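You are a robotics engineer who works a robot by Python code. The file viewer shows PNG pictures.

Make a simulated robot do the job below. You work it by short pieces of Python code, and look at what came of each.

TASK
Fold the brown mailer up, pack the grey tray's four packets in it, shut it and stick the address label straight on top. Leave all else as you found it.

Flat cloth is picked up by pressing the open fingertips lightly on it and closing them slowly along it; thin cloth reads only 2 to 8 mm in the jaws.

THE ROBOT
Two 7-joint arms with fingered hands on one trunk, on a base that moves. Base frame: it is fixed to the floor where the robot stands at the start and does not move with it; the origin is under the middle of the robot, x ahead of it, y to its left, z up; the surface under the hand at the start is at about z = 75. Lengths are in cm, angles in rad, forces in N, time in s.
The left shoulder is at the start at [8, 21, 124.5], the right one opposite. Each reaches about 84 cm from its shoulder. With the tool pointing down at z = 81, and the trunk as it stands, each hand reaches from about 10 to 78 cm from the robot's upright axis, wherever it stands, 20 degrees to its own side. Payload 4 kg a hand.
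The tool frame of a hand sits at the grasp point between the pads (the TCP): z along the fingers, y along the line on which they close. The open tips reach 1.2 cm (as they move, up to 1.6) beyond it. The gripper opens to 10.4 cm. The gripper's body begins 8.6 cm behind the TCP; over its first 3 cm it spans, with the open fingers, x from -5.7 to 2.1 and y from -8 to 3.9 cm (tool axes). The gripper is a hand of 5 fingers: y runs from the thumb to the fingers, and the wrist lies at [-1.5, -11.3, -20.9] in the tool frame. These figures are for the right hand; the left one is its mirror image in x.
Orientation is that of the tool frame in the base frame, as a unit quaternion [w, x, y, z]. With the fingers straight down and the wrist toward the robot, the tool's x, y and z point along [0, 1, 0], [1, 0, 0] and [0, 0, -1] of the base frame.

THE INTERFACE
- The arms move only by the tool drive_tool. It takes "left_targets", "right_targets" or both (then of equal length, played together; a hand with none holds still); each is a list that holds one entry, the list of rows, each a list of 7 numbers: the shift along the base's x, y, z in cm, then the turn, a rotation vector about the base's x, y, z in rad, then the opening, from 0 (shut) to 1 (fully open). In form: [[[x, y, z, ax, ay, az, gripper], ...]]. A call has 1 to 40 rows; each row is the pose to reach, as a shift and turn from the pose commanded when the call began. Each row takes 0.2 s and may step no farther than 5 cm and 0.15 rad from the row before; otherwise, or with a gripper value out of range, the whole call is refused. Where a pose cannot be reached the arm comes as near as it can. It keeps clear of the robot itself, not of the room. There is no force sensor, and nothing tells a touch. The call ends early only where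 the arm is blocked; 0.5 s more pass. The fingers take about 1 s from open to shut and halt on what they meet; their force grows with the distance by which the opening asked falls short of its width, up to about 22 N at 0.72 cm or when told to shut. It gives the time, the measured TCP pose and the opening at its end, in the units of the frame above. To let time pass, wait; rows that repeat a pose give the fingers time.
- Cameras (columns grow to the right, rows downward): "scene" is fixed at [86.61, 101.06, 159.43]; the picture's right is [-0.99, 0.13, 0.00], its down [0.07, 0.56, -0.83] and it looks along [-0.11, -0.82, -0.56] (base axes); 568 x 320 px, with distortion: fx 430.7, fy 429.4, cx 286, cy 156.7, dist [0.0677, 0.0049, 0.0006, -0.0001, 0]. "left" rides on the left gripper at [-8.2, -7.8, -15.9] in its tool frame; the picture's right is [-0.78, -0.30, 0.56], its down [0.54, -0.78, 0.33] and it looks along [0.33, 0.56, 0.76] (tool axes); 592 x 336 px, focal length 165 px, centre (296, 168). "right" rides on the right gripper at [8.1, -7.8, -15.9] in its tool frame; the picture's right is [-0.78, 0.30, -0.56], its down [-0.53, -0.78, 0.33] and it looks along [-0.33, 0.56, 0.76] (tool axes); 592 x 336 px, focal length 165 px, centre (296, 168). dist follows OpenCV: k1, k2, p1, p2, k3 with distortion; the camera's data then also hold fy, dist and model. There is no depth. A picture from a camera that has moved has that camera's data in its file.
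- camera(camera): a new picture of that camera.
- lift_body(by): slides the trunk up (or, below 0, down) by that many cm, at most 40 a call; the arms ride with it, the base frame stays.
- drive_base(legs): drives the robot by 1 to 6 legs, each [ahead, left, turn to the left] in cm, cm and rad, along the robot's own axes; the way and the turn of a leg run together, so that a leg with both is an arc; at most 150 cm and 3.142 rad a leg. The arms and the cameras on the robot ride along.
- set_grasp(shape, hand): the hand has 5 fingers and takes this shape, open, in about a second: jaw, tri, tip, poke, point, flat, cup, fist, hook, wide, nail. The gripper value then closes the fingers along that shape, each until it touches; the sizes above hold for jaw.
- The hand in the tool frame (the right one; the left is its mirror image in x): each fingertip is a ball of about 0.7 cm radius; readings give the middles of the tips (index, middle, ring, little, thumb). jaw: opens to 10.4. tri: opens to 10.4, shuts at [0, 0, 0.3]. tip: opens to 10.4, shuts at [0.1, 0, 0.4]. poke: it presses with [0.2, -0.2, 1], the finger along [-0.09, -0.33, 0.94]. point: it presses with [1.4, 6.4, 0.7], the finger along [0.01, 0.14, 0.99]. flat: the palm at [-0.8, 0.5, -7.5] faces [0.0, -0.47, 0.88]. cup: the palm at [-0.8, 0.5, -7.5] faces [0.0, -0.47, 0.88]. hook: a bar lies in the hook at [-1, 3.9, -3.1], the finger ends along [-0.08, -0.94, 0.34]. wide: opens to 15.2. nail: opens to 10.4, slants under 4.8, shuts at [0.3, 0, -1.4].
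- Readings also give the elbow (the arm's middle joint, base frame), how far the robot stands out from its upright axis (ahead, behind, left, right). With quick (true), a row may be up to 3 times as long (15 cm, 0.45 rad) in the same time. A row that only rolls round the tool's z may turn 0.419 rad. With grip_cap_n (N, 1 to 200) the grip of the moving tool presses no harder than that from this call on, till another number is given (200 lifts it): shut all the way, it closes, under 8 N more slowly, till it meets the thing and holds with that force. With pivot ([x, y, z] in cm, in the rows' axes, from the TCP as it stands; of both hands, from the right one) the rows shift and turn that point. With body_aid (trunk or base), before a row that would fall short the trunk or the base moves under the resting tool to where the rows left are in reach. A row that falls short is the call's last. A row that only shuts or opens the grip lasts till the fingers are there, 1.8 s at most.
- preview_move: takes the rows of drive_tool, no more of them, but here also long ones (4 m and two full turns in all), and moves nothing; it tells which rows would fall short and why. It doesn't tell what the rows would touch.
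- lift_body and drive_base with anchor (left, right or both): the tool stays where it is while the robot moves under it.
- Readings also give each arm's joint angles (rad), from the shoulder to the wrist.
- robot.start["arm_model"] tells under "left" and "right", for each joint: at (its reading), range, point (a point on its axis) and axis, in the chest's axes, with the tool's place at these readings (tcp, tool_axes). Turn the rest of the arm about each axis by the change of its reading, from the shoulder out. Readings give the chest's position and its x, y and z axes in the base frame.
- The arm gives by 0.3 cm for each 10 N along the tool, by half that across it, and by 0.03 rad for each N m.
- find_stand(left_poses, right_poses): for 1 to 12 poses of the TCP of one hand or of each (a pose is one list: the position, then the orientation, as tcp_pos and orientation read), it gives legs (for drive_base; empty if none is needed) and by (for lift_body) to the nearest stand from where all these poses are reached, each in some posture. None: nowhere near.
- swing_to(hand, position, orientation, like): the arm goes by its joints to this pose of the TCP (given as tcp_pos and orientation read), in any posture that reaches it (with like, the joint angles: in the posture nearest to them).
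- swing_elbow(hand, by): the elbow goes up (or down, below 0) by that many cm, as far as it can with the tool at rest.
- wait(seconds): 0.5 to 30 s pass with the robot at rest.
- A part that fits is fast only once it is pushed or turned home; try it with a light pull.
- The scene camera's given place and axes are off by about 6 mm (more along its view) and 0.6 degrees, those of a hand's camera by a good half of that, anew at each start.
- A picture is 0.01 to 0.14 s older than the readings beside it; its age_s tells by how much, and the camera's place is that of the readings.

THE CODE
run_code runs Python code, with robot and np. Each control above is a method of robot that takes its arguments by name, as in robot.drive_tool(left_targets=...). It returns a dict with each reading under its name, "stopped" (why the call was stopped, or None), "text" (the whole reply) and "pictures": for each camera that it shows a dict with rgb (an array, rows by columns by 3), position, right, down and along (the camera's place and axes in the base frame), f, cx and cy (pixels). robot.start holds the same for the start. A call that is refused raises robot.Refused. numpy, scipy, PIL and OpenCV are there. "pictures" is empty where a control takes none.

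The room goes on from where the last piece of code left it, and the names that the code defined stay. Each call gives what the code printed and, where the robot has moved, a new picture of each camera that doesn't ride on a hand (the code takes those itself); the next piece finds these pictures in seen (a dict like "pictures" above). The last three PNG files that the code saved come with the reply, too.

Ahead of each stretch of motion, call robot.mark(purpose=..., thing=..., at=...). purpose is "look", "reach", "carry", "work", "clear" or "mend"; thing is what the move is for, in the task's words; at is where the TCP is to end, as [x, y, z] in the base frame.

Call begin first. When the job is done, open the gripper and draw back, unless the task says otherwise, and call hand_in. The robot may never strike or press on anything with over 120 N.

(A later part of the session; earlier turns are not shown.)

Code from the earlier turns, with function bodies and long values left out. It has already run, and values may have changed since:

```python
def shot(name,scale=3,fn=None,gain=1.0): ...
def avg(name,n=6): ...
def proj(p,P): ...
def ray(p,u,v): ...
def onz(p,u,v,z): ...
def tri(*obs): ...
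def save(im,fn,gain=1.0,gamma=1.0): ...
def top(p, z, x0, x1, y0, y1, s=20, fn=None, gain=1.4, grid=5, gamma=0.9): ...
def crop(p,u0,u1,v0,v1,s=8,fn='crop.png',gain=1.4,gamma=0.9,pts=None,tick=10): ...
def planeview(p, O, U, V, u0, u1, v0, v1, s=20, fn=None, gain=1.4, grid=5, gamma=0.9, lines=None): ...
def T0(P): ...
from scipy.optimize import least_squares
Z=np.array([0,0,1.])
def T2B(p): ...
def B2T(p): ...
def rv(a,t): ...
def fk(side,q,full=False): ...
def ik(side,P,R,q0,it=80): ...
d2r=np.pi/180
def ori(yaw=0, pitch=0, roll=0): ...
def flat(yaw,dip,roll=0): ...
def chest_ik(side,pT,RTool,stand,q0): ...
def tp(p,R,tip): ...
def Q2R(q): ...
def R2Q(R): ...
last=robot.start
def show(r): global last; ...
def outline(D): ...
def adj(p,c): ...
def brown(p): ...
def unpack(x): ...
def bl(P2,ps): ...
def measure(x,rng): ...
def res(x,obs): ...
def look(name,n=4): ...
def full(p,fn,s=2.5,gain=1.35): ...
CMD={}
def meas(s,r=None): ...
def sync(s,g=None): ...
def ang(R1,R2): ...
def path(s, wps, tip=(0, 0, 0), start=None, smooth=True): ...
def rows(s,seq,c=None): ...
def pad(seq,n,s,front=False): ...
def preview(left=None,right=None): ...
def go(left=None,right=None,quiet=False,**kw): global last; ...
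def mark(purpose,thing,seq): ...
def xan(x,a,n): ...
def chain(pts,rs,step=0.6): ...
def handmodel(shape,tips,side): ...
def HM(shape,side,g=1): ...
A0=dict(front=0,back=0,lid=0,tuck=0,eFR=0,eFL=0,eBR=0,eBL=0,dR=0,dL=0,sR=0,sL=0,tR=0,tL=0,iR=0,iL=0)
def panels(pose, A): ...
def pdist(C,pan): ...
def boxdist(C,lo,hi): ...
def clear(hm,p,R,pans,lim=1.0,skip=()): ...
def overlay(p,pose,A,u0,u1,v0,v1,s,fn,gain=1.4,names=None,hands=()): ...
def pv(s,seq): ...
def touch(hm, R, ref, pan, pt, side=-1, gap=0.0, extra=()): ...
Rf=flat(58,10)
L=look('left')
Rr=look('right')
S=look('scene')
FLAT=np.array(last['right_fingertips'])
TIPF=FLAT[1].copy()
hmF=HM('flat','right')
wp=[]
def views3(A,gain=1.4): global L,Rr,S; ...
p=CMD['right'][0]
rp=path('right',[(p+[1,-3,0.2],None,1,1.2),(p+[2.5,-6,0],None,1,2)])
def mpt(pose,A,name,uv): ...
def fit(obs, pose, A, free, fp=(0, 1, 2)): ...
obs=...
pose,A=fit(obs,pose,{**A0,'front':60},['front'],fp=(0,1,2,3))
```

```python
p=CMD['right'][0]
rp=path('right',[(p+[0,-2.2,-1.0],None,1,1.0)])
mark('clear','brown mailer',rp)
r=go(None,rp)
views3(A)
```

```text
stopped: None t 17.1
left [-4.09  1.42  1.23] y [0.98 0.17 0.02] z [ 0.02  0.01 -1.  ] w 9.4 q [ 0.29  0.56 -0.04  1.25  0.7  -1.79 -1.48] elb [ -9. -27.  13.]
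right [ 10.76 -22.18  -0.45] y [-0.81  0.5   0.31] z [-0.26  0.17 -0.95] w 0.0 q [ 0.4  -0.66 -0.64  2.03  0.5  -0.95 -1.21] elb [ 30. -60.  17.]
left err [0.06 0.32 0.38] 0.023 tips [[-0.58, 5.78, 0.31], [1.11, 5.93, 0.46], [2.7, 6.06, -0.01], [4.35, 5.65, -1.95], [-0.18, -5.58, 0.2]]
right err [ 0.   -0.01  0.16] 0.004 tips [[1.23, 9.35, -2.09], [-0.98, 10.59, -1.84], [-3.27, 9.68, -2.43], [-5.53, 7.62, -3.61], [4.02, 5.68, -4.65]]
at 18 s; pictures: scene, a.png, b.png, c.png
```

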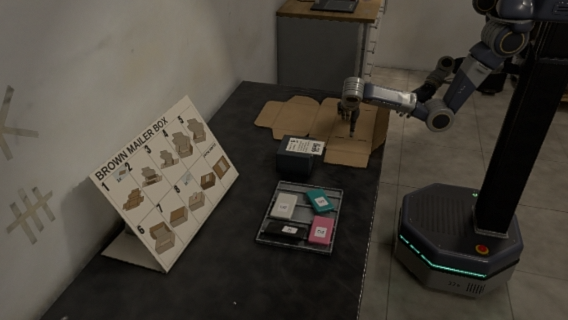

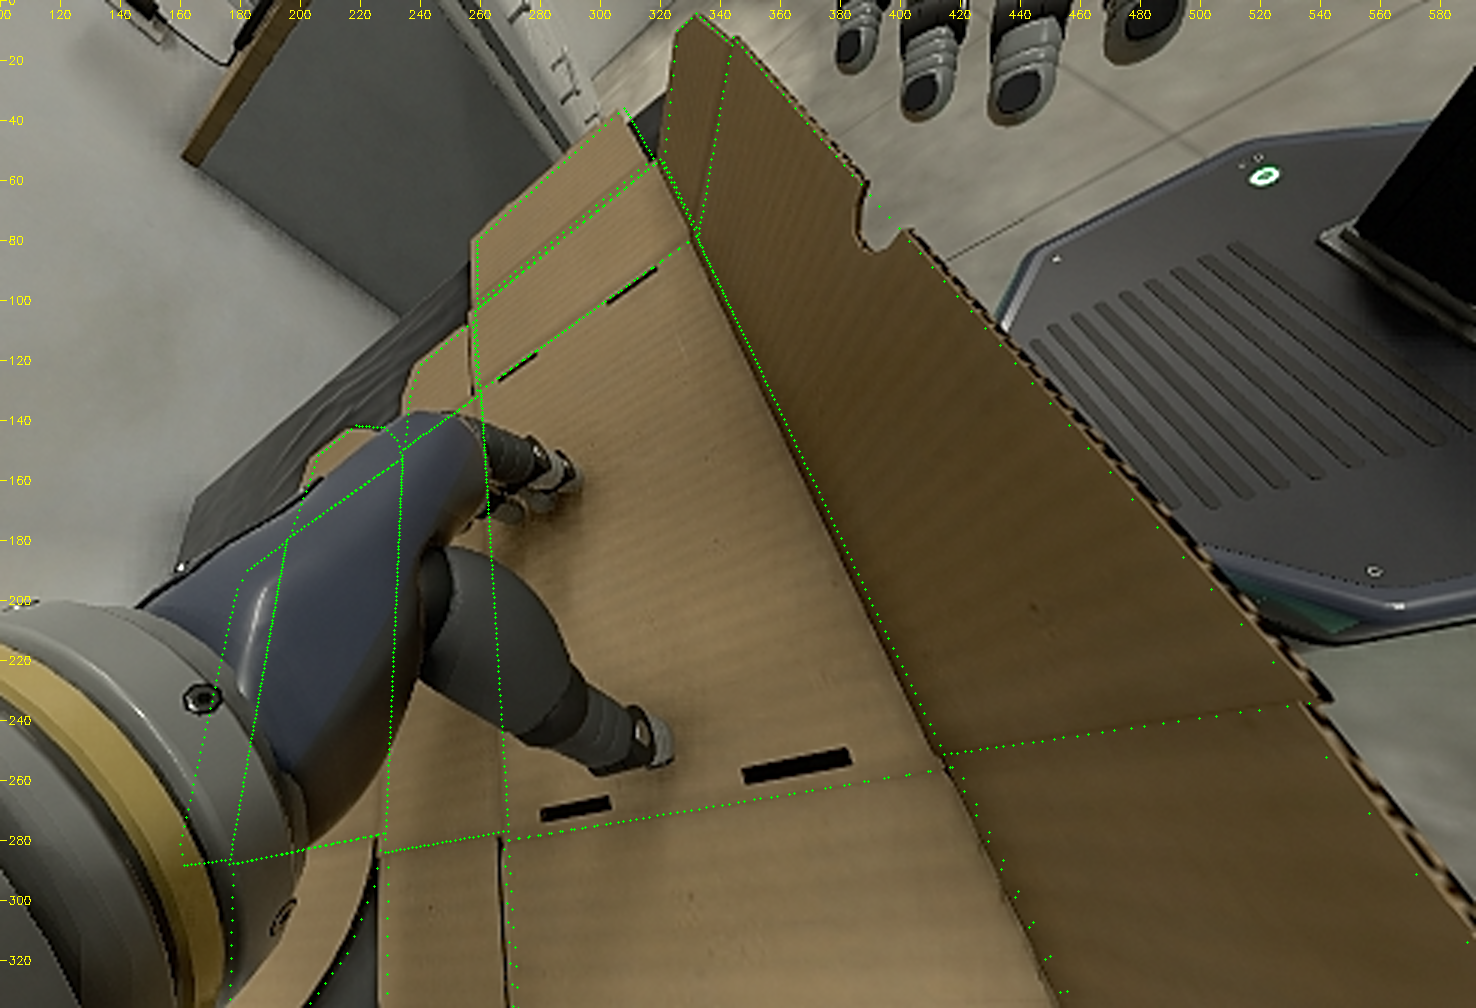

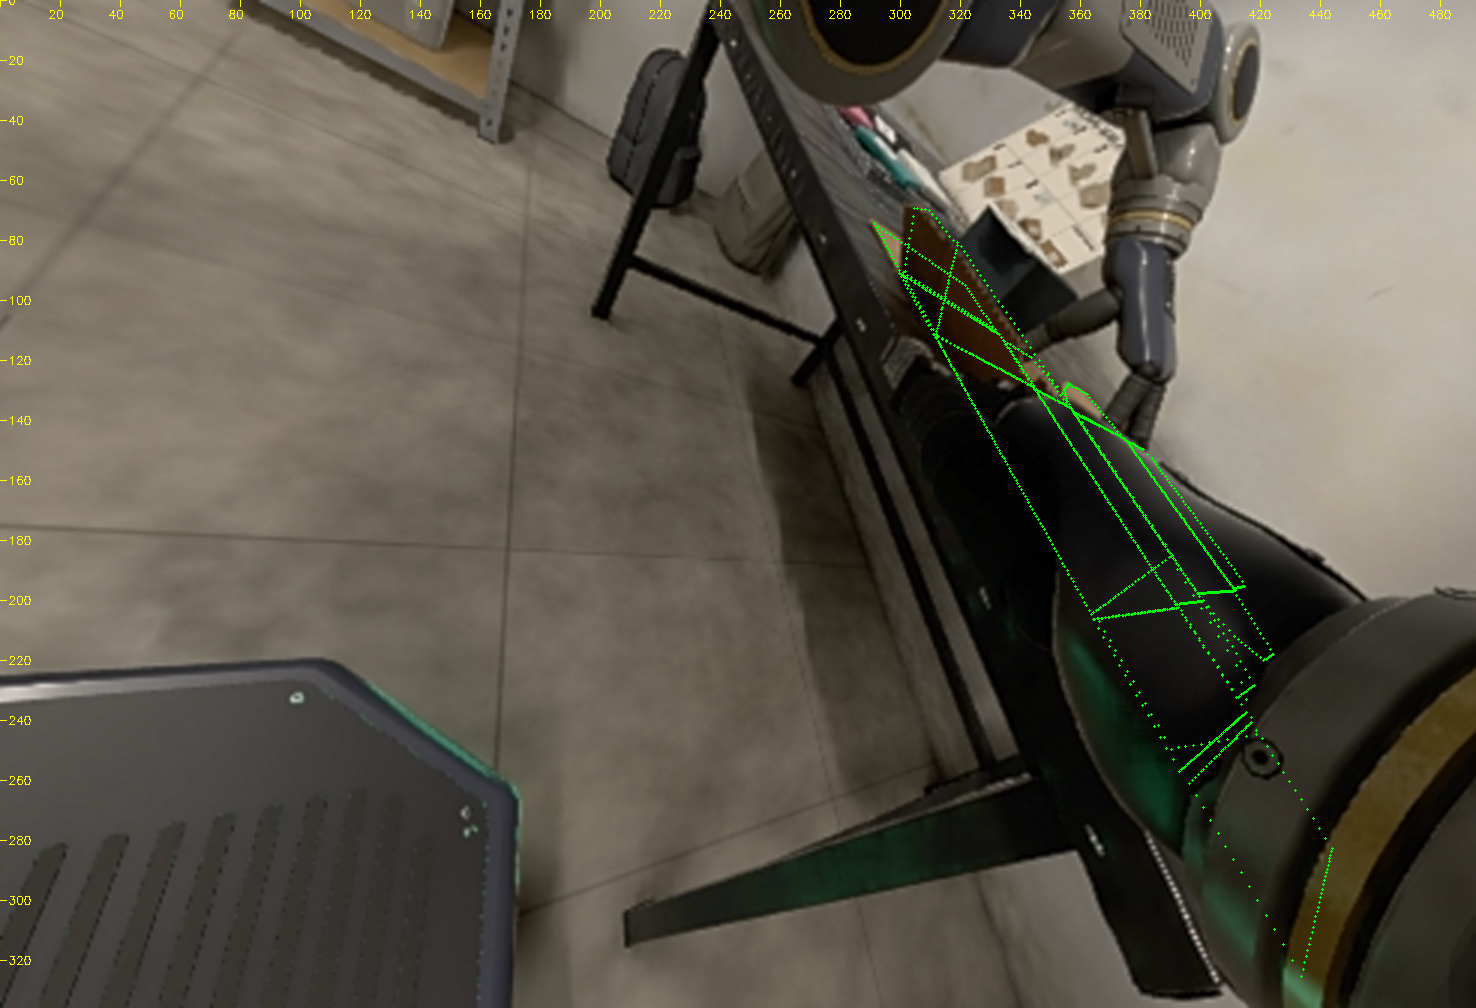

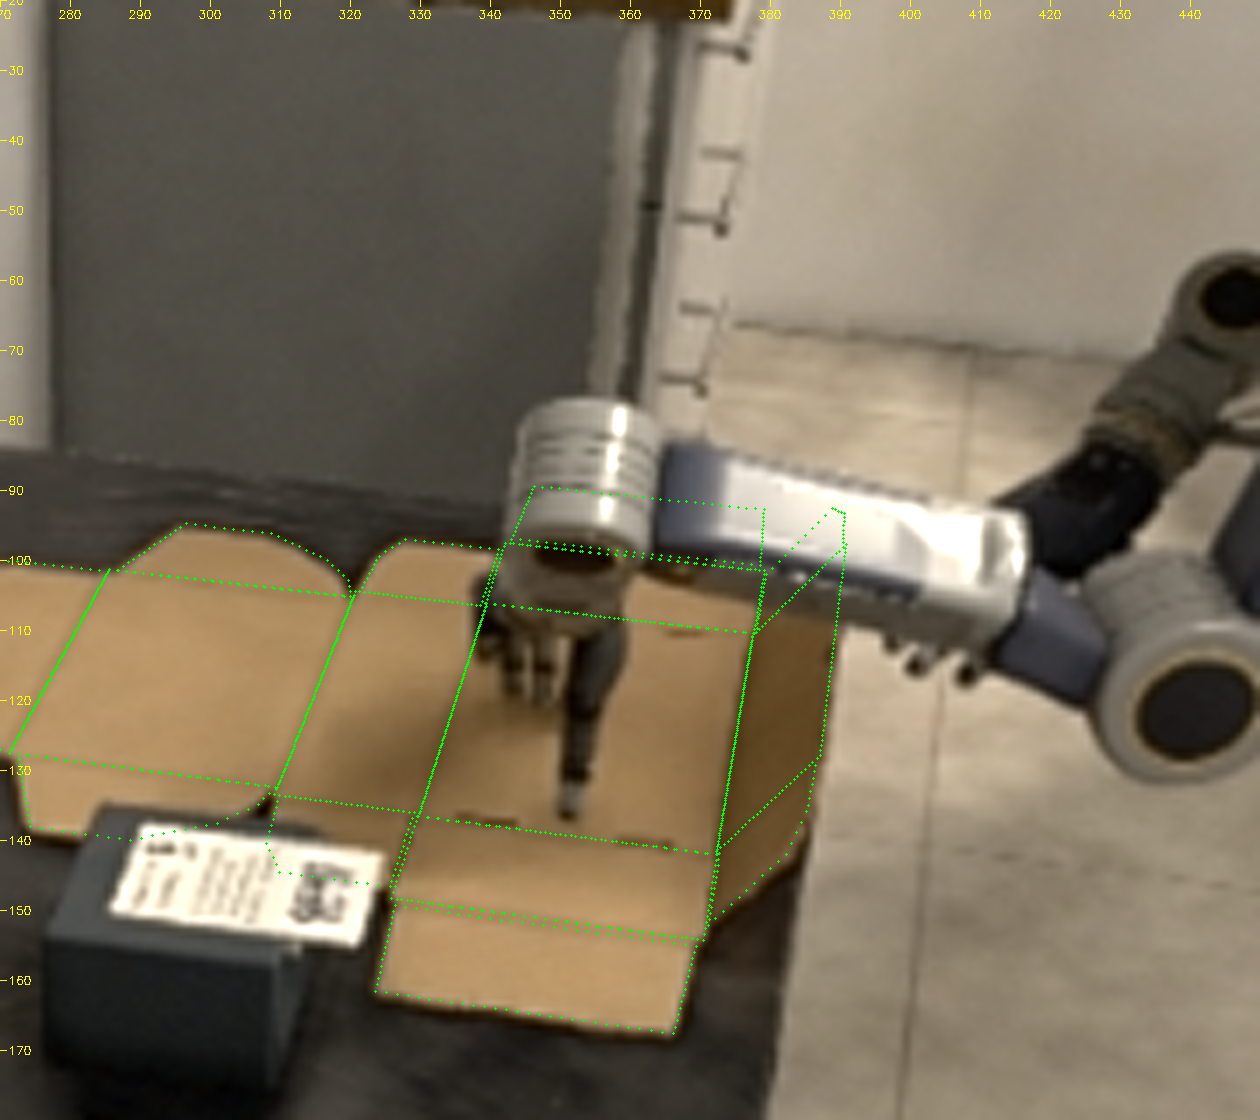

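```python
def hh(hm1,p1,R1,hm2,p2,R2):
    C1=p1+hm1[0][:,:3]@R1.T;C2=p2+hm2[0][:,:3]@R2.T
    d=np.linalg.norm(C1[:,None]-C2[None],axis=-1)-hm1[0][:,3,None]-hm2[0][None,:,3];i,j=np.unravel_index(d.argmin(),d.shape)
    return '%s/%s %.1f'%(hm1[1][i],hm2[1][j],d[i,j])
hmL=handmodel('jaw',last['left_fingertips'],'left');wp=[]
for a,r_,Rr_ in[(60,5.6,flat(58,12)),(90,5.6,flat(52,18)),(120,5.6,flat(46,28)),(138,5.6,flat(44,33)),(151,5.6,flat(44,36))]:
    pn=panels(pose,{**A0,'front':a});p=touch(hmF,Rr_,FLAT[2],pn['front'],(5,-7.7-r_),extra=(pn['eFR'],));wp.append((p,Rr_))
    print(a,(p+Rr_@FLAT[2]).round(1),clear(hmF,p,Rr_,pn),clear(hmL,*meas('left'),pn,1.5,skip=('base','sL')),hh(hmF,p,Rr_,hmL,*meas('left')))
rp=path('right',[(p+R@FLAT[2],R,1,1.3) for p,R in wp],tip=FLAT[2]);print(len(rp),pv('right',rp))
```

```text
60 [  5.6 -11.4   4.1] ['front-little 0.0'] ['table-middle 0.3'] ring/index 12.2
90 [ 5.5 -8.4  5.7] ['front-little 0.0'] ['table-middle 0.3'] ring/index 9.3
120 [ 5.5 -5.1  5.3] ['front-ring 0.0'] ['table-middle 0.3'] ring/index 6.3
138 [ 5.4 -3.6  4.4] ['front-ring 0.0'] ['front-thumb -0.1', 'table-middle 0.3'] middle/index 4.9
151 [ 5.4 -2.7  3.6] ['front-middle 0.0'] ['front-thumb -0.6', 'table-middle 0.3'] middle/index 4.2
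11 every row is in reach
at 20 s; pictures: scene
```

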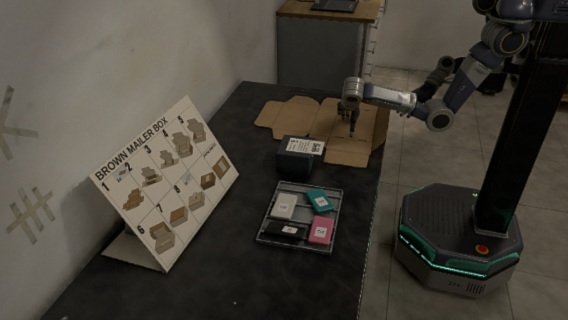

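```python
pL=CMD['left'][0]
lp=path('left',[(pL+[0,0.2,1.2],None,1,1.2),((-3.7,3.0,2.0),ori(-88),1,1.5),((-3.6,3.3,0.9),None,1,0.8)])
mark('reach','brown mailer',lp)
rp0=path('right',[(wp[0][0]+[0,-1,-0.5],wp[0][1],1,1.0)])
r=go(lp,rp0,quiet=True)
rp=path('right',[(p+R@FLAT[2],R,1,1.3) for p,R in wp[1:]],tip=FLAT[2])
mark('work','brown mailer',rp)
r=go(None,rp)
views3({**A0,'front':150});La=L
back=path('right',[(p+R@FLAT[2]+[0,-0.3,0.5],R,1,1.8) for p,R in wp[2:0:-1]]+[((8,-13,6),flat(56,18),1,2)],tip=FLAT[2])
mark('clear','brown mailer',back)
r=go(None,back)
overlay(La,pose,{**A0,'front':150},100,592,0,336,3,'d.png')
L=look('left');Rr=look('right');S=look('scene');A={**A0,'front':85}
overlay(L,pose,A,100,592,0,336,3,'a.png');overlay(S,pose,A,270,450,20,180,7,'c.png',1.8)
```

```text
stopped: None t 23.3
left [-3.69  3.21  1.35] y [1.   0.04 0.02] z [ 0.02  0.01 -1.  ] w 9.78 q [ 0.27  0.68 -0.07  1.07  0.72 -1.8  -1.59] elb [-10. -24.  15.]
right [  9.81 -12.35   2.95] y [-0.69  0.71 -0.12] z [ 0.09 -0.08 -0.99] w 0.0 q [ 1.48 -0.5  -1.91  1.8  -0.26 -1.46 -0.48] elb [ 23. -45.  13.]
left err [-0.09 -0.09  0.45] 0.023 tips [[-0.58, 5.78, 0.31], [1.27, 5.88, 0.42], [2.7, 6.06, -0.01], [4.35, 5.65, -1.95], [-0.05, -5.89, 0.15]]
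right err [-0.17 -0.2   0.38] 0.025 tips [[0.98, 9.29, -2.11], [-0.98, 10.59, -1.84], [-3.11, 9.77, -2.49], [-5.44, 7.3, -3.3], [4.02, 5.68, -4.65]]
stopped: None t 25.9
left [-3.61  3.35  1.33] y [1.   0.04 0.02] z [ 0.02  0.01 -1.  ] w 9.7 q [ 0.27  0.68 -0.07  1.07  0.72 -1.8  -1.59] elb [-10. -24.  15.]
right [ 13.78 -20.93   2.03] y [-0.81  0.56  0.18] z [-0.15  0.1  -0.98] w 0.0 q [ 0.46 -0.57 -0.74  2.15  0.27 -1.16 -0.94] elb [ 30. -57.  15.]
left err [-0.01  0.05  0.43] 0.024 tips [[-0.58, 5.78, 0.31], [1.15, 5.94, 0.41], [2.7, 6.06, -0.01], [4.35, 5.65, -1.95], [-0.05, -5.89, 0.15]]
right err [ 0.06 -0.12  0.1 ] 0.009 tips [[1.09, 9.34, -2.03], [-0.98, 10.59, -1.84], [-3.27, 9.71, -2.43], [-5.5, 7.44, -3.45], [4.02, 5.68, -4.65]]
at 27 s; pictures: scene, d.png, a.png, c.png
```

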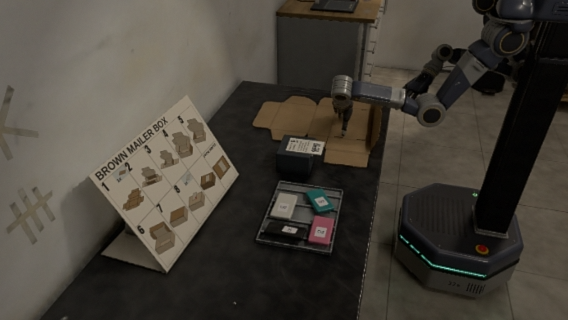

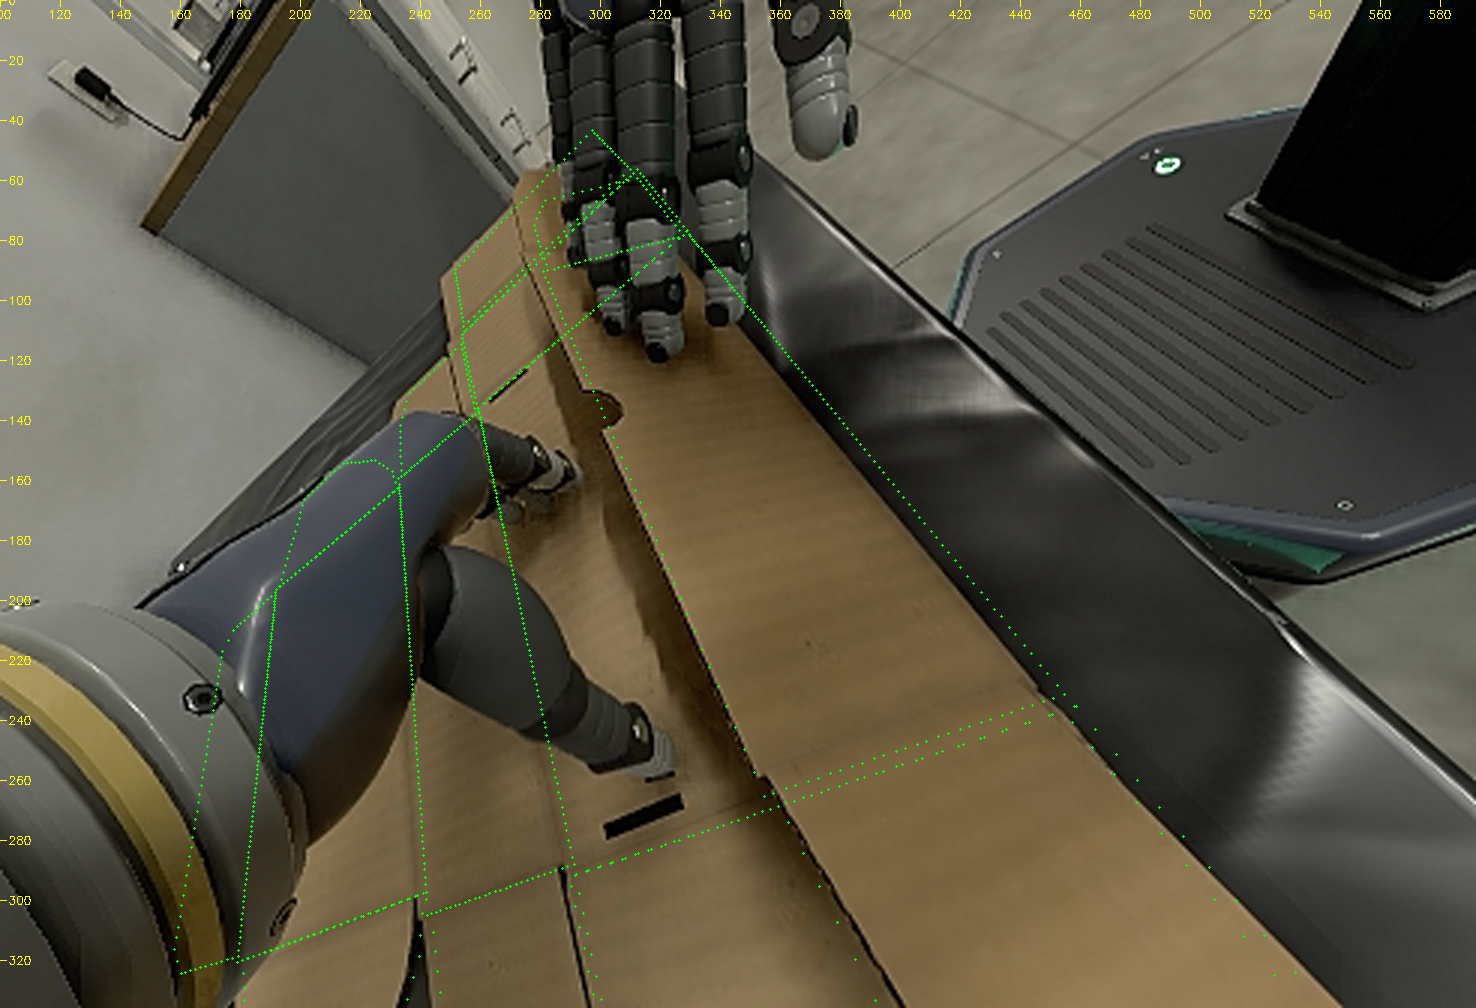

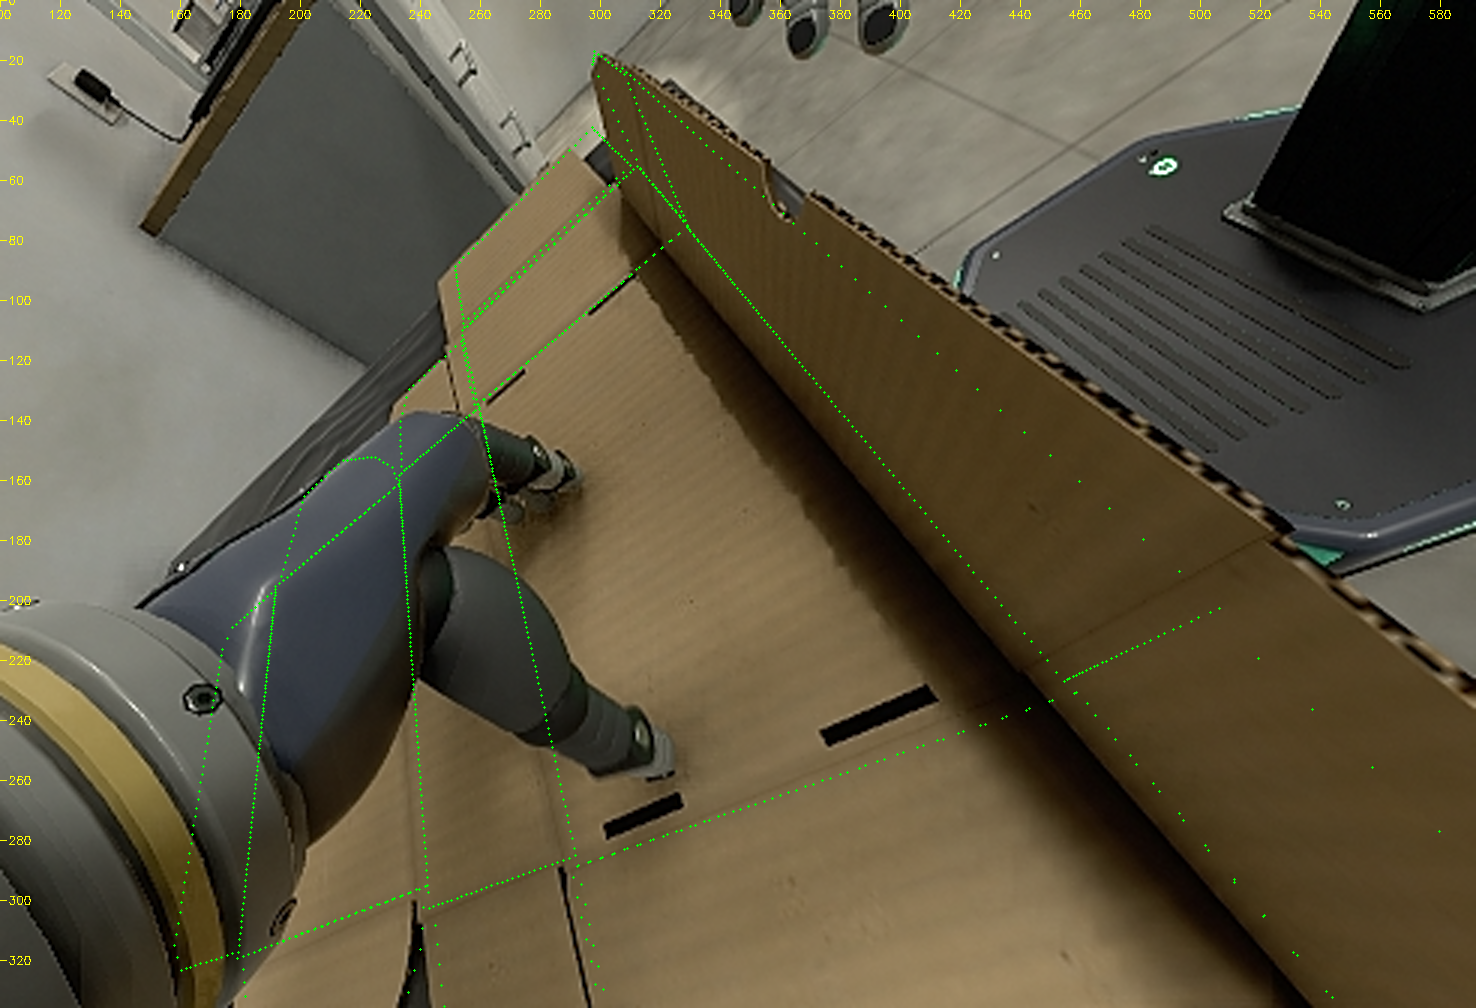

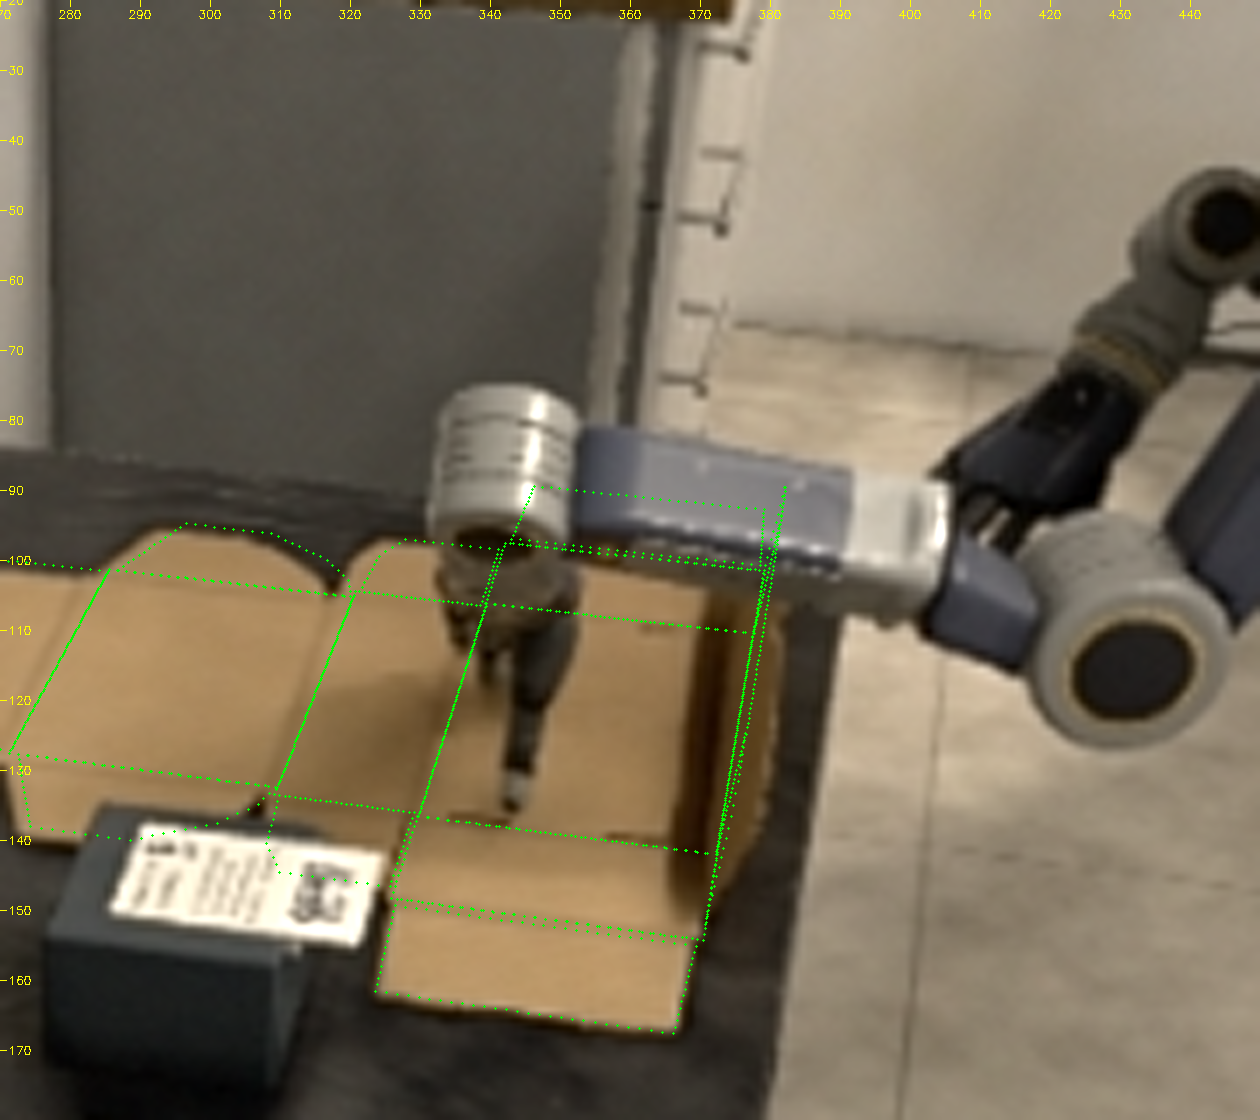

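```python
obs=[(L,'front',(-11.8,-15.43),(530,177)),(L,'front',(11.8,-15.43),(322,27)),(L,'base',(-11.47,-4.05),(393,238.5)),(L,'base',(-11.47,4.05),(314.5,272)),(L,'base',(11.47,-4.05),(303.5,98)),(L,'base',(11.47,4.05),(268.5,129))]
pose,A=fit(obs,pose,{**A0,'front':75},['front'],fp=(0,1,2,3))
print(clear(hmF,*meas('right'),panels(pose,A),3))
fit([(La,'front',(-11.8,-15.43),(352.5,259)),(La,'front',(1.1,-15.43),(294.5,130.5)),(La,'front',(-1.1,-15.43),(301,143))],pose,{**A0,'front':140},['front'],fp=());
```

```text
pose [ 0.7   1.56  2.23 -0.65] {'front': np.float64(65.5)} res [ 0.7 -0.2 -3.  -2.  -2.8  0.8  1.1 -1.8  2.4  3.   2.7  1.8]
['front-little 2.8']
pose [ 0.7   1.56  2.23 -0.65] {'front': np.float64(134.4)} res [ 1.9 -1.1  2.5  1.   2.2  2.2]
at 27 s; pictures: none, as the robot has not moved
```

```python
pose,A=fit(obs[2:]+[(L,'back',(-11.5,15.45),(238,301))],[0,0,0,0.06],{**A0,'front':75},[],fp=(0,1,2,3))
pose,A=fit(obs[:1],pose,A,['front'],fp=())
fit([(La,'front',(-11.8,-15.43),(352.5,259)),(La,'front',(1.1,-15.43),(294.5,130.5)),(La,'front',(-1.1,-15.43),(301,143))],pose,{**A0,'front':140},['front'],fp=());
overlay(L,pose,A,230,400,0,150,8,'a.png');overlay(S,pose,A,270,450,20,180,7,'c.png',1.8)
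```

```text
pose [0.64 1.34 2.4  0.17] {} res [-1.   0.2 -0.6 -0.7  0.8 -0.8  0.5 -0.8  1.3  1.8]
pose [0.64 1.34 2.4  0.17] {'front': np.float64(71.6)} res [-0.5 -1.2]
pose [0.64 1.34 2.4  0.17] {'front': np.float64(137.0)} res [-0.4  0.6 -0.6 -1.1 -0.9  0.3]
at 27 s; pictures: a.png, c.png
```

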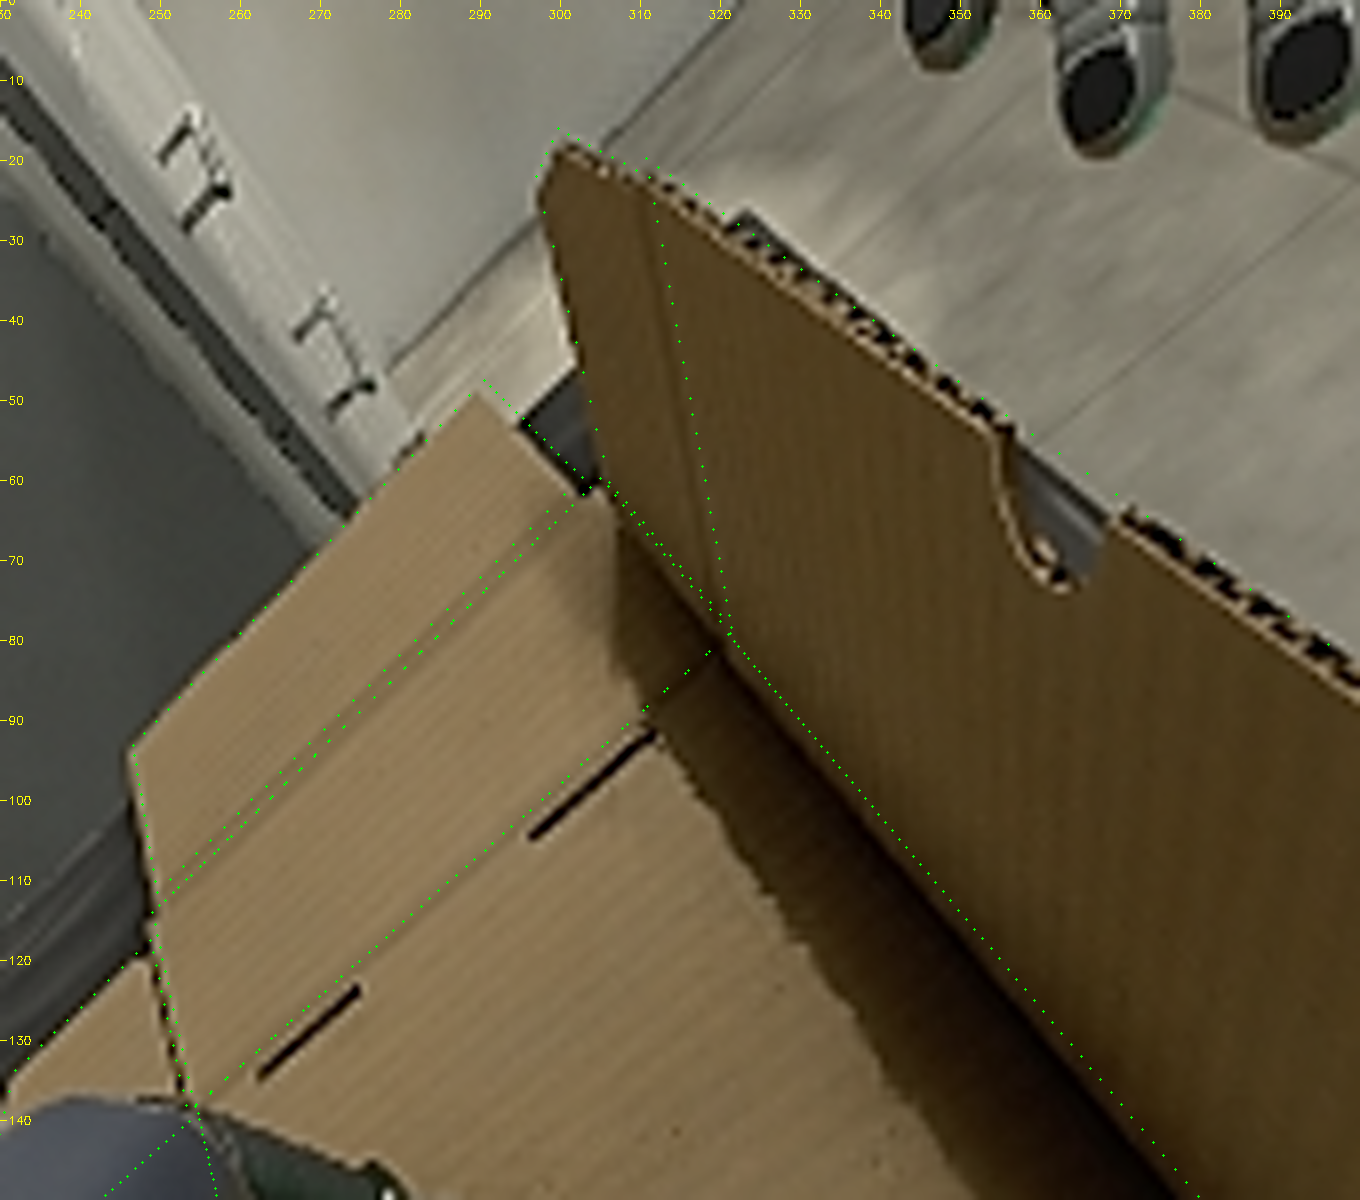

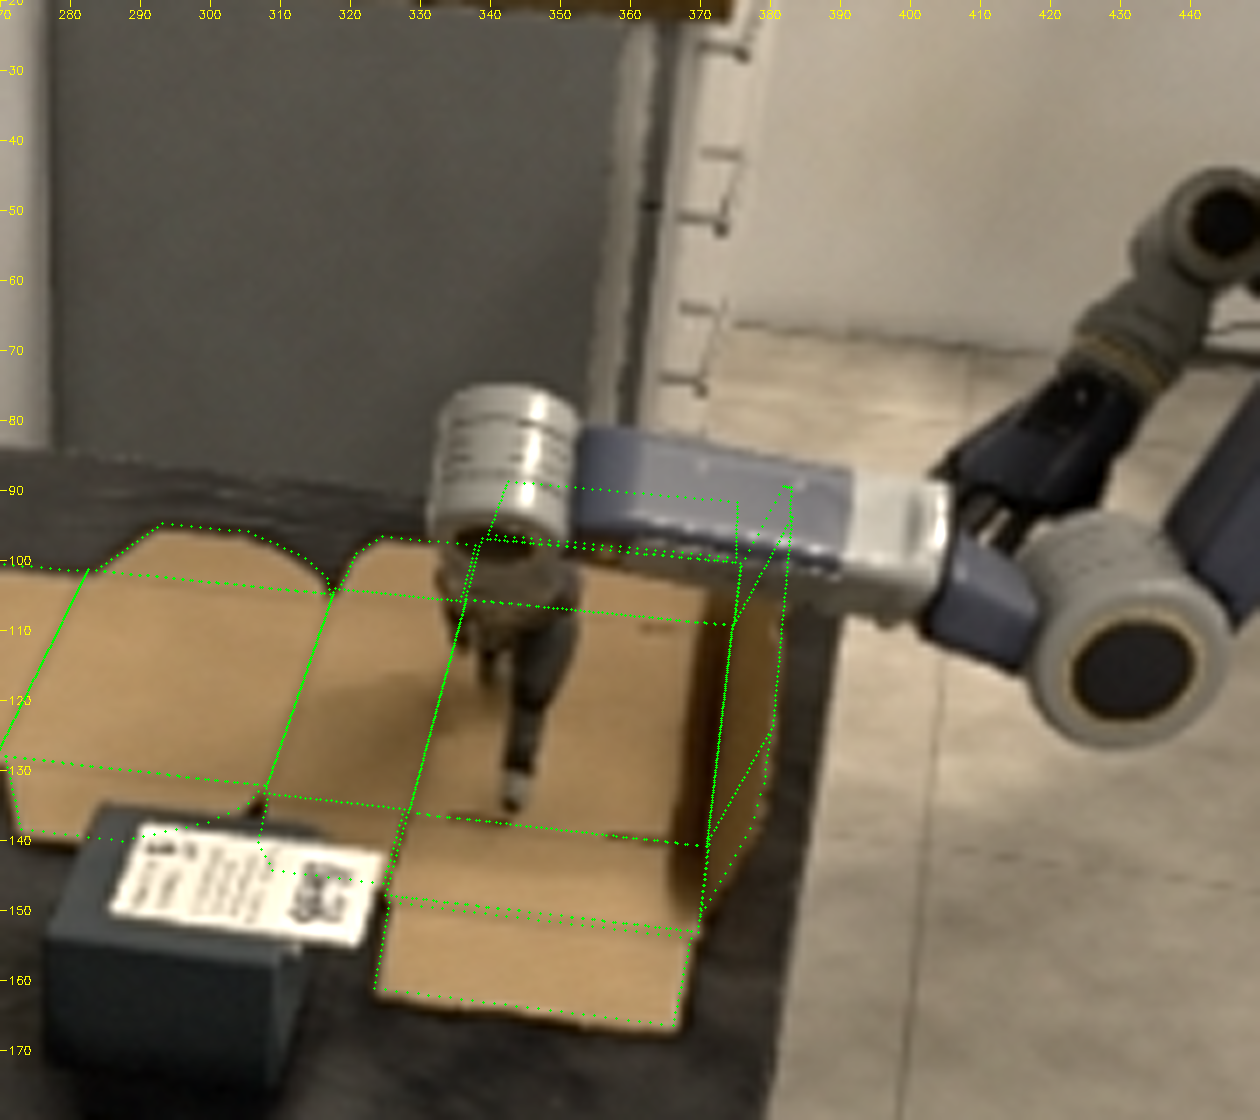

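```python
FLATL=FLAT*[-1,1,1];TIPL=FLATL[1];hmFL=HM('flat','left');hmJL=HM('jaw','left');hmJR=HM('jaw','right')
def bx(pose,p):  # box coordinates -> table
    return rv(Z,pose[2]*d2r)@np.array(p,float)+[pose[0],pose[1],0]
poseB=[12.2,-4.3,0,0.0]
Rh=flat(75,22)
t0=bx(pose,(4.5,6.2,0));t1=bx(poseB,(4.5,6.2,0))
rp=path('right',[((10,-12,11),flat(62,20),1,2.5),((8.5,0,11),flat(70,22),1,3.2),(t0+[0.5,-0.5,3],Rh,1,2.5),(t0+[0,0,0.0],Rh,1,1.0)],tip=TIPF)
RL0=flat(-42,10);pre=bx(poseB,(-0.5,-14.5,5))-RL0@TIPL
pL=CMD['left'][0]
lp=path('left',[(pL+[-1,0,5],None,1,2.5),((-6,-4,11.5),ori(-76,4),1,3),((-4,-19,10),ori(-55,12),1,3.3),(pre,RL0,1,3)])
print(len(lp),len(rp));pn=panels(pose,A)
n=max(len(lp),len(rp))
for a,b in zip(pad(lp,n,'left'),pad(rp,n,'right')): print(clear(hmJL,*a[:2],pn,1.5),clear(hmF,*b[:2],pn,1.5),hh(hmJL,*a[:2],hmF,*b[:2]))
rs=path('right',[(t1+[0,0,0.0],flat(72.6,22),1,1.6)],tip=TIPF,start=rp[-1])
print(pv('right',rp+rs))
wpL=[]
for a,Rr_ in[(72,flat(-42,10)),(100,flat(-42,12)),(130,flat(-40,12)),(148,flat(-38,10)),(163,flat(-38,8))]:
    pn=panels(poseB,{**A0,'front':a});p=touch(hmFL,Rr_,FLATL[1],pn['front'],(1.5,-7.7-5.8),extra=(pn['eFL'],));wpL.append((p,Rr_))
    print(a,(p+Rr_@FLATL[1]).round(1),clear(hmFL,p,Rr_,pn),clear(hmF,*rs[-1][:2],pn,1.5),hh(hmFL,p,Rr_,hmF,*rs[-1][:2]))
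lf=path('left',[(p,R,1,1.3) for p,R in wpL],start=lp[-1]);print(pv('left',lp+lf))
for b in(140,150,160): print(b,clear(hmFL,*wpL[-1],panels(poseB,{**A0,'front':163,'back':b}),2))
```

```text
16 15
[] [] index/ring 16.1
[] [] index/ring 16.3
[] [] index/ring 15.6
[] [] index/middle 12.6
[] [] index/middle 9.1
[] [] index/middle 7.9
[] [] middle/index 8.6
[] [] ring/index 10.5
[] [] ring/thumb 12.6
[] [] ring/thumb 15.0
[] [] ring/thumb 17.1
[] [] ring/thumb 18.4
[] ['base-middle 0.6', 'back-ring 1.1', 'table-middle 1.0'] ring/thumb 19.3
[] ['base-middle -0.3', 'back-ring 0.2', 'table-middle 0.1'] middle/cam 19.4
[] ['base-index -0.8', 'back-ring -0.5', 'table-middle -0.6'] middle/cam 18.9
[] ['base-index -0.8', 'back-ring -0.5', 'table-middle -0.6'] middle/cam 18.5
every row is in reach
72 [ 13.7 -15.3   5. ] ['front-ring 0.0'] ['base-middle -0.8', 'back-ring -0.3', 'table-middle -0.6'] middle/thumb 11.6
100 [ 13.7 -12.5   6. ] ['front-ring 0.0'] ['base-middle -0.8', 'back-ring -0.3', 'table-middle -0.6'] middle/thumb 9.6
130 [13.7 -9.1  5.2] ['front-ring 0.0'] ['base-middle -0.8', 'back-ring -0.3', 'eFR-thumb 1.2', 'table-middle -0.6'] middle/thumb 7.1
148 [13.7 -7.6  3.8] ['front-ring 0.0'] ['base-middle -0.8', 'front-thumb -0.4', 'back-ring -0.3', 'eFR-thumb -0.4', 'table-middle -0.6'] middle/thumb 5.9
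163 [13.7 -6.7  2.5] ['front-middle 0.0'] ['base-middle -0.8', 'front-thumb -0.6', 'back-ring -0.3', 'eFR-thumb 0.4', 'table-middle -0.6'] middle/thumb 5.4
left hand would fall short: row 14, 15, 16, 17, 18, 19, 20, 21, 22, 23, 24, 25, 26, 28 (row 14: joint 1, 3 at its end (1 is at the shoulder); short by 3.1 cm and 0.052 rad; another posture of the arm reaches the last pose; with body_aid the robot looks for a p
140 ['base-index 1.5', 'front-middle 0.0', 'table-index 1.7']
150 ['base-index 1.5', 'front-middle 0.0', 'lid-ring 1.4', 'tuck-wrist 1.2', 'table-index 1.7']
160 ['base-index 1.5', 'front-middle 0.0', 'back-ring 1.4', 'lid-palm -1.3', 'tuck-wrist -3.2', 'dL-palm -0.5', 'table-index 1.7']
at 27 s; pictures: scene
```

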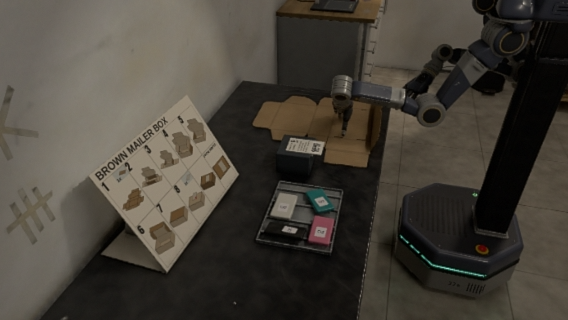

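```python
def planL(yaw,dip,via,uu=1.5,v0=-14.5):
    RL0=flat(yaw,dip+2);pre=bx(poseB,(uu-1.5,v0,5))-RL0@TIPL
    lp=path('left',[(pL+[-1,0,5],None,1,2.5),((-6,-4,11.5),ori(-76,4),1,3),(via,ori((yaw-76)/2,12),1,3.3),(pre,RL0,1,3)])
    wpL=[]
    for a,Rr_ in[(72,flat(yaw,dip+2)),(100,flat(yaw,dip+4)),(130,flat(yaw,dip+4)),(148,flat(yaw,dip+2)),(163,flat(yaw,dip))]:
        pn=panels(poseB,{**A0,'front':a});p=touch(hmFL,Rr_,FLATL[1],pn['front'],(uu,-7.7-5.8),extra=(pn['eFL'],));wpL.append((p,Rr_))
    lf=path('left',[(p,R,1,1.3) for p,R in wpL],start=lp[-1])
    return lp,lf,wpL
for yaw in(-30,-42,-50,-58):
  for via in[(-4,-19,10),(2,-17,10),(-10,-19,9)]:
    lp,lf,wpL=planL(yaw,8,via)
    print(yaw,via,pv('left',lp+lf)[:150])
  print([clear(hmFL,*wpL[-1],panels(poseB,{**A0,'front':163,'back':b}),0.5) for b in(150,158)])
```

```text
-30 (-4, -19, 10) left hand would fall short: row 13, 14, 15, 16, 17, 18, 19, 20, 21, 22, 23, 24, 25, 26, 27, 28 (row 13: joint 1, 3 at its end (1 is at the shoulder); 
-30 (2, -17, 10) left hand would fall short: row 15, 16, 17, 18, 19, 20, 21, 22, 23, 24, 25 (row 15: the arm would meet the robot's body; short by 2.3 cm and 0.052 rad
-30 (-10, -19, 9) left hand would fall short: row 13, 14, 15, 16, 17, 18, 19, 20, 21, 22, 23, 24, 25, 26, 27, 28, 29, 30 (row 13: joint 1, 5 at its end (1 is at the sho
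[['front-middle 0.0'], ['front-middle 0.0', 'lid-palm -0.2', 'tuck-wrist -2.3']]
-42 (-4, -19, 10) left hand would fall short: row 14, 15, 16, 17, 18, 19, 20, 21, 22, 23, 24 (row 14: joint 1, 3 at its end (1 is at the shoulder); short by 2.9 cm and 
-42 (2, -17, 10) every row is in reach
-42 (-10, -19, 9) left hand would fall short: row 14, 15, 16, 17, 18, 19, 20, 21, 22, 23, 24, 25 (row 14: joint 1, 3, 5 at its end (1 is at the shoulder); short by 2.1 
[['front-middle 0.0'], ['front-middle 0.0', 'lid-palm -0.9', 'tuck-wrist -2.1', 'dL-palm -0.3']]
-50 (-4, -19, 10) left hand would fall short: row 14, 15, 16, 17, 18, 19, 20 (row 14: joint 1, 3 at its end (1 is at the shoulder); short by 3.5 cm and 0.052 rad; anoth
-50 (2, -17, 10) every row is in reach
-50 (-10, -19, 9) left hand would fall short: row 15, 16, 17, 18, 19, 20, 21, 22 (row 15: joint 1, 3 at its end (1 is at the shoulder); short by 2.1 cm and 0.017 rad; a
[['front-ring 0.0'], ['front-ring 0.0', 'lid-palm -1.5', 'tuck-wrist -0.8', 'dL-wrist -1.2']]
-58 (-4, -19, 10) left hand would fall short: row 15, 16, 17 (row 15: joint 1, 3 at its end (1 is at the shoulder); short by 3.9 cm and 0.035 rad; another posture of th
-58 (2, -17, 10) every row is in reach
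-58 (-10, -19, 9) left hand would fall short: row 15, 16, 17, 18 (row 15: joint 1, 3 at its end (1 is at the shoulder); short by 0.9 cm and 0.017 rad; another posture o
[['front-ring 0.0', 'lid-palm -0.2', 'dL-wrist -1.1'], ['front-ring 0.0', 'back-little 0.1', 'lid-palm -1.4', 'dL-wrist -2.6']]
at 27 s; pictures: scene
```

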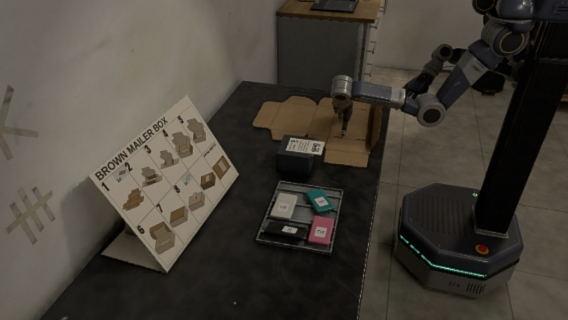

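```python
lp,lf,wpL=planL(-45,8,(2,-17,10))
Rh=flat(88,22)
t0=bx(pose,(4.5,6.8,0));t1=bx(poseB,(4.5,6.8,0))
rp=path('right',[((10,-12,11),flat(64,20),1,2.5),((8.5,1,11),flat(78,22),1,3.2),(t0+[0.5,-0.3,3],Rh,1,2.5),(t0+[0,0,0.0],Rh,1,1.0)],tip=TIPF)
rs=path('right',[(t1+[0,0,0.0],flat(85.6,22),1,1.5)],tip=TIPF,start=rp[-1])
print(pv('right',rp+rs),pv('left',lp+lf))
pn=panels(pose,A);print([clear(hmF,*b[:2],pn,0.8) for b in rp],[clear(hmJL,*b[:2],pn,0.8) for b in lp])
mark('reach','brown mailer',rp)
r=go(lp,rp)
mark('carry','brown mailer',rs)
r=go(None,rs)
mark('reach','brown mailer',lp)
r=robot.set_grasp(shape='flat',hand='left');show(r)
views3(A);pose=list(poseB);views3(A)
```

```text
every row is in reach every row is in reach
[[], [], [], [], [], [], [], [], [], [], [], [], ['base-middle 0.7'], ['base-middle -0.2', 'back-ring 0.2', 'table-middle 0.1'], ['base-index -0.8', 'back-ring -0.5', 'table-middle -0.6']] [[], [], [], [], [], [], [], [], [], [], [], [], [], [], []]
stopped: None t 31.9
left [  6.24 -26.49   0.14] y [0.67 0.67 0.31] z [ 0.22  0.22 -0.95] w 9.71 q [ 1.27 -0.98 -0.12  2.21  0.77 -1.66 -2.06] elb [ 19. -50.  25.]
right [15.14  6.88 -2.57] y [-0.99  0.04  0.13] z [-0.13  0.01 -0.99] w 0.0 q [ 0.07  0.85 -0.67  0.71  1.24 -1.23 -1.38] elb [ 40. -20.  19.]
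left err [ 0.07 -0.27  0.16] 0.006 tips [[-0.58, 5.78, 0.31], [1.15, 5.94, 0.41], [2.7, 6.06, -0.01], [4.35, 5.65, -1.95], [-0.05, -5.89, 0.15]]
right err [-0.01 -0.1   0.37] 0.021 tips [[1.22, 9.52, -2.27], [-0.94, 10.87, -2.08], [-3.27, 9.71, -2.43], [-5.52, 7.59, -3.68], [4.02, 5.68, -4.65]]
stopped: None t 34.3
left [  6.27 -26.44   0.14] y [0.67 0.67 0.31] z [ 0.21  0.22 -0.95] w 9.71 q [ 1.27 -0.98 -0.13  2.21  0.77 -1.66 -2.05] elb [ 19. -50.  25.]
right [26.67  0.76 -2.39] y [-0.99  0.08  0.12] z [-0.12  0.02 -0.99] w 0.0 q [ 0.5   0.59 -0.72  1.15  1.13 -1.44 -1.39] elb [ 46. -29.  14.]
left err [ 0.1  -0.23  0.16] 0.005 tips [[-0.58, 5.78, 0.31], [1.15, 5.94, 0.41], [2.7, 6.06, -0.01], [4.35, 5.65, -1.95], [-0.05, -5.89, 0.15]]
right err [-0.26  0.03  0.55] 0.02 tips [[1.2, 9.57, -2.34], [-1.09, 10.72, -1.98], [-3.27, 9.71, -2.43], [-5.52, 7.59, -3.68], [4.02, 5.68, -4.65]]
stopped: None t 35.2
left [  6.26 -26.44   0.15] y [0.67 0.67 0.31] z [ 0.21  0.22 -0.95] w 0.0 q [ 1.27 -0.98 -0.13  2.21  0.77 -1.66 -2.05] elb [ 19. -50.  25.]
right [26.67  0.73 -2.41] y [-0.99  0.08  0.12] z [-0.12  0.02 -0.99] w 0.0 q [ 0.5   0.59 -0.72  1.15  1.13 -1.44 -1.39] elb [ 46. -29.  14.]
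at 35 s; pictures: scene, a.png, b.png, c.png
```

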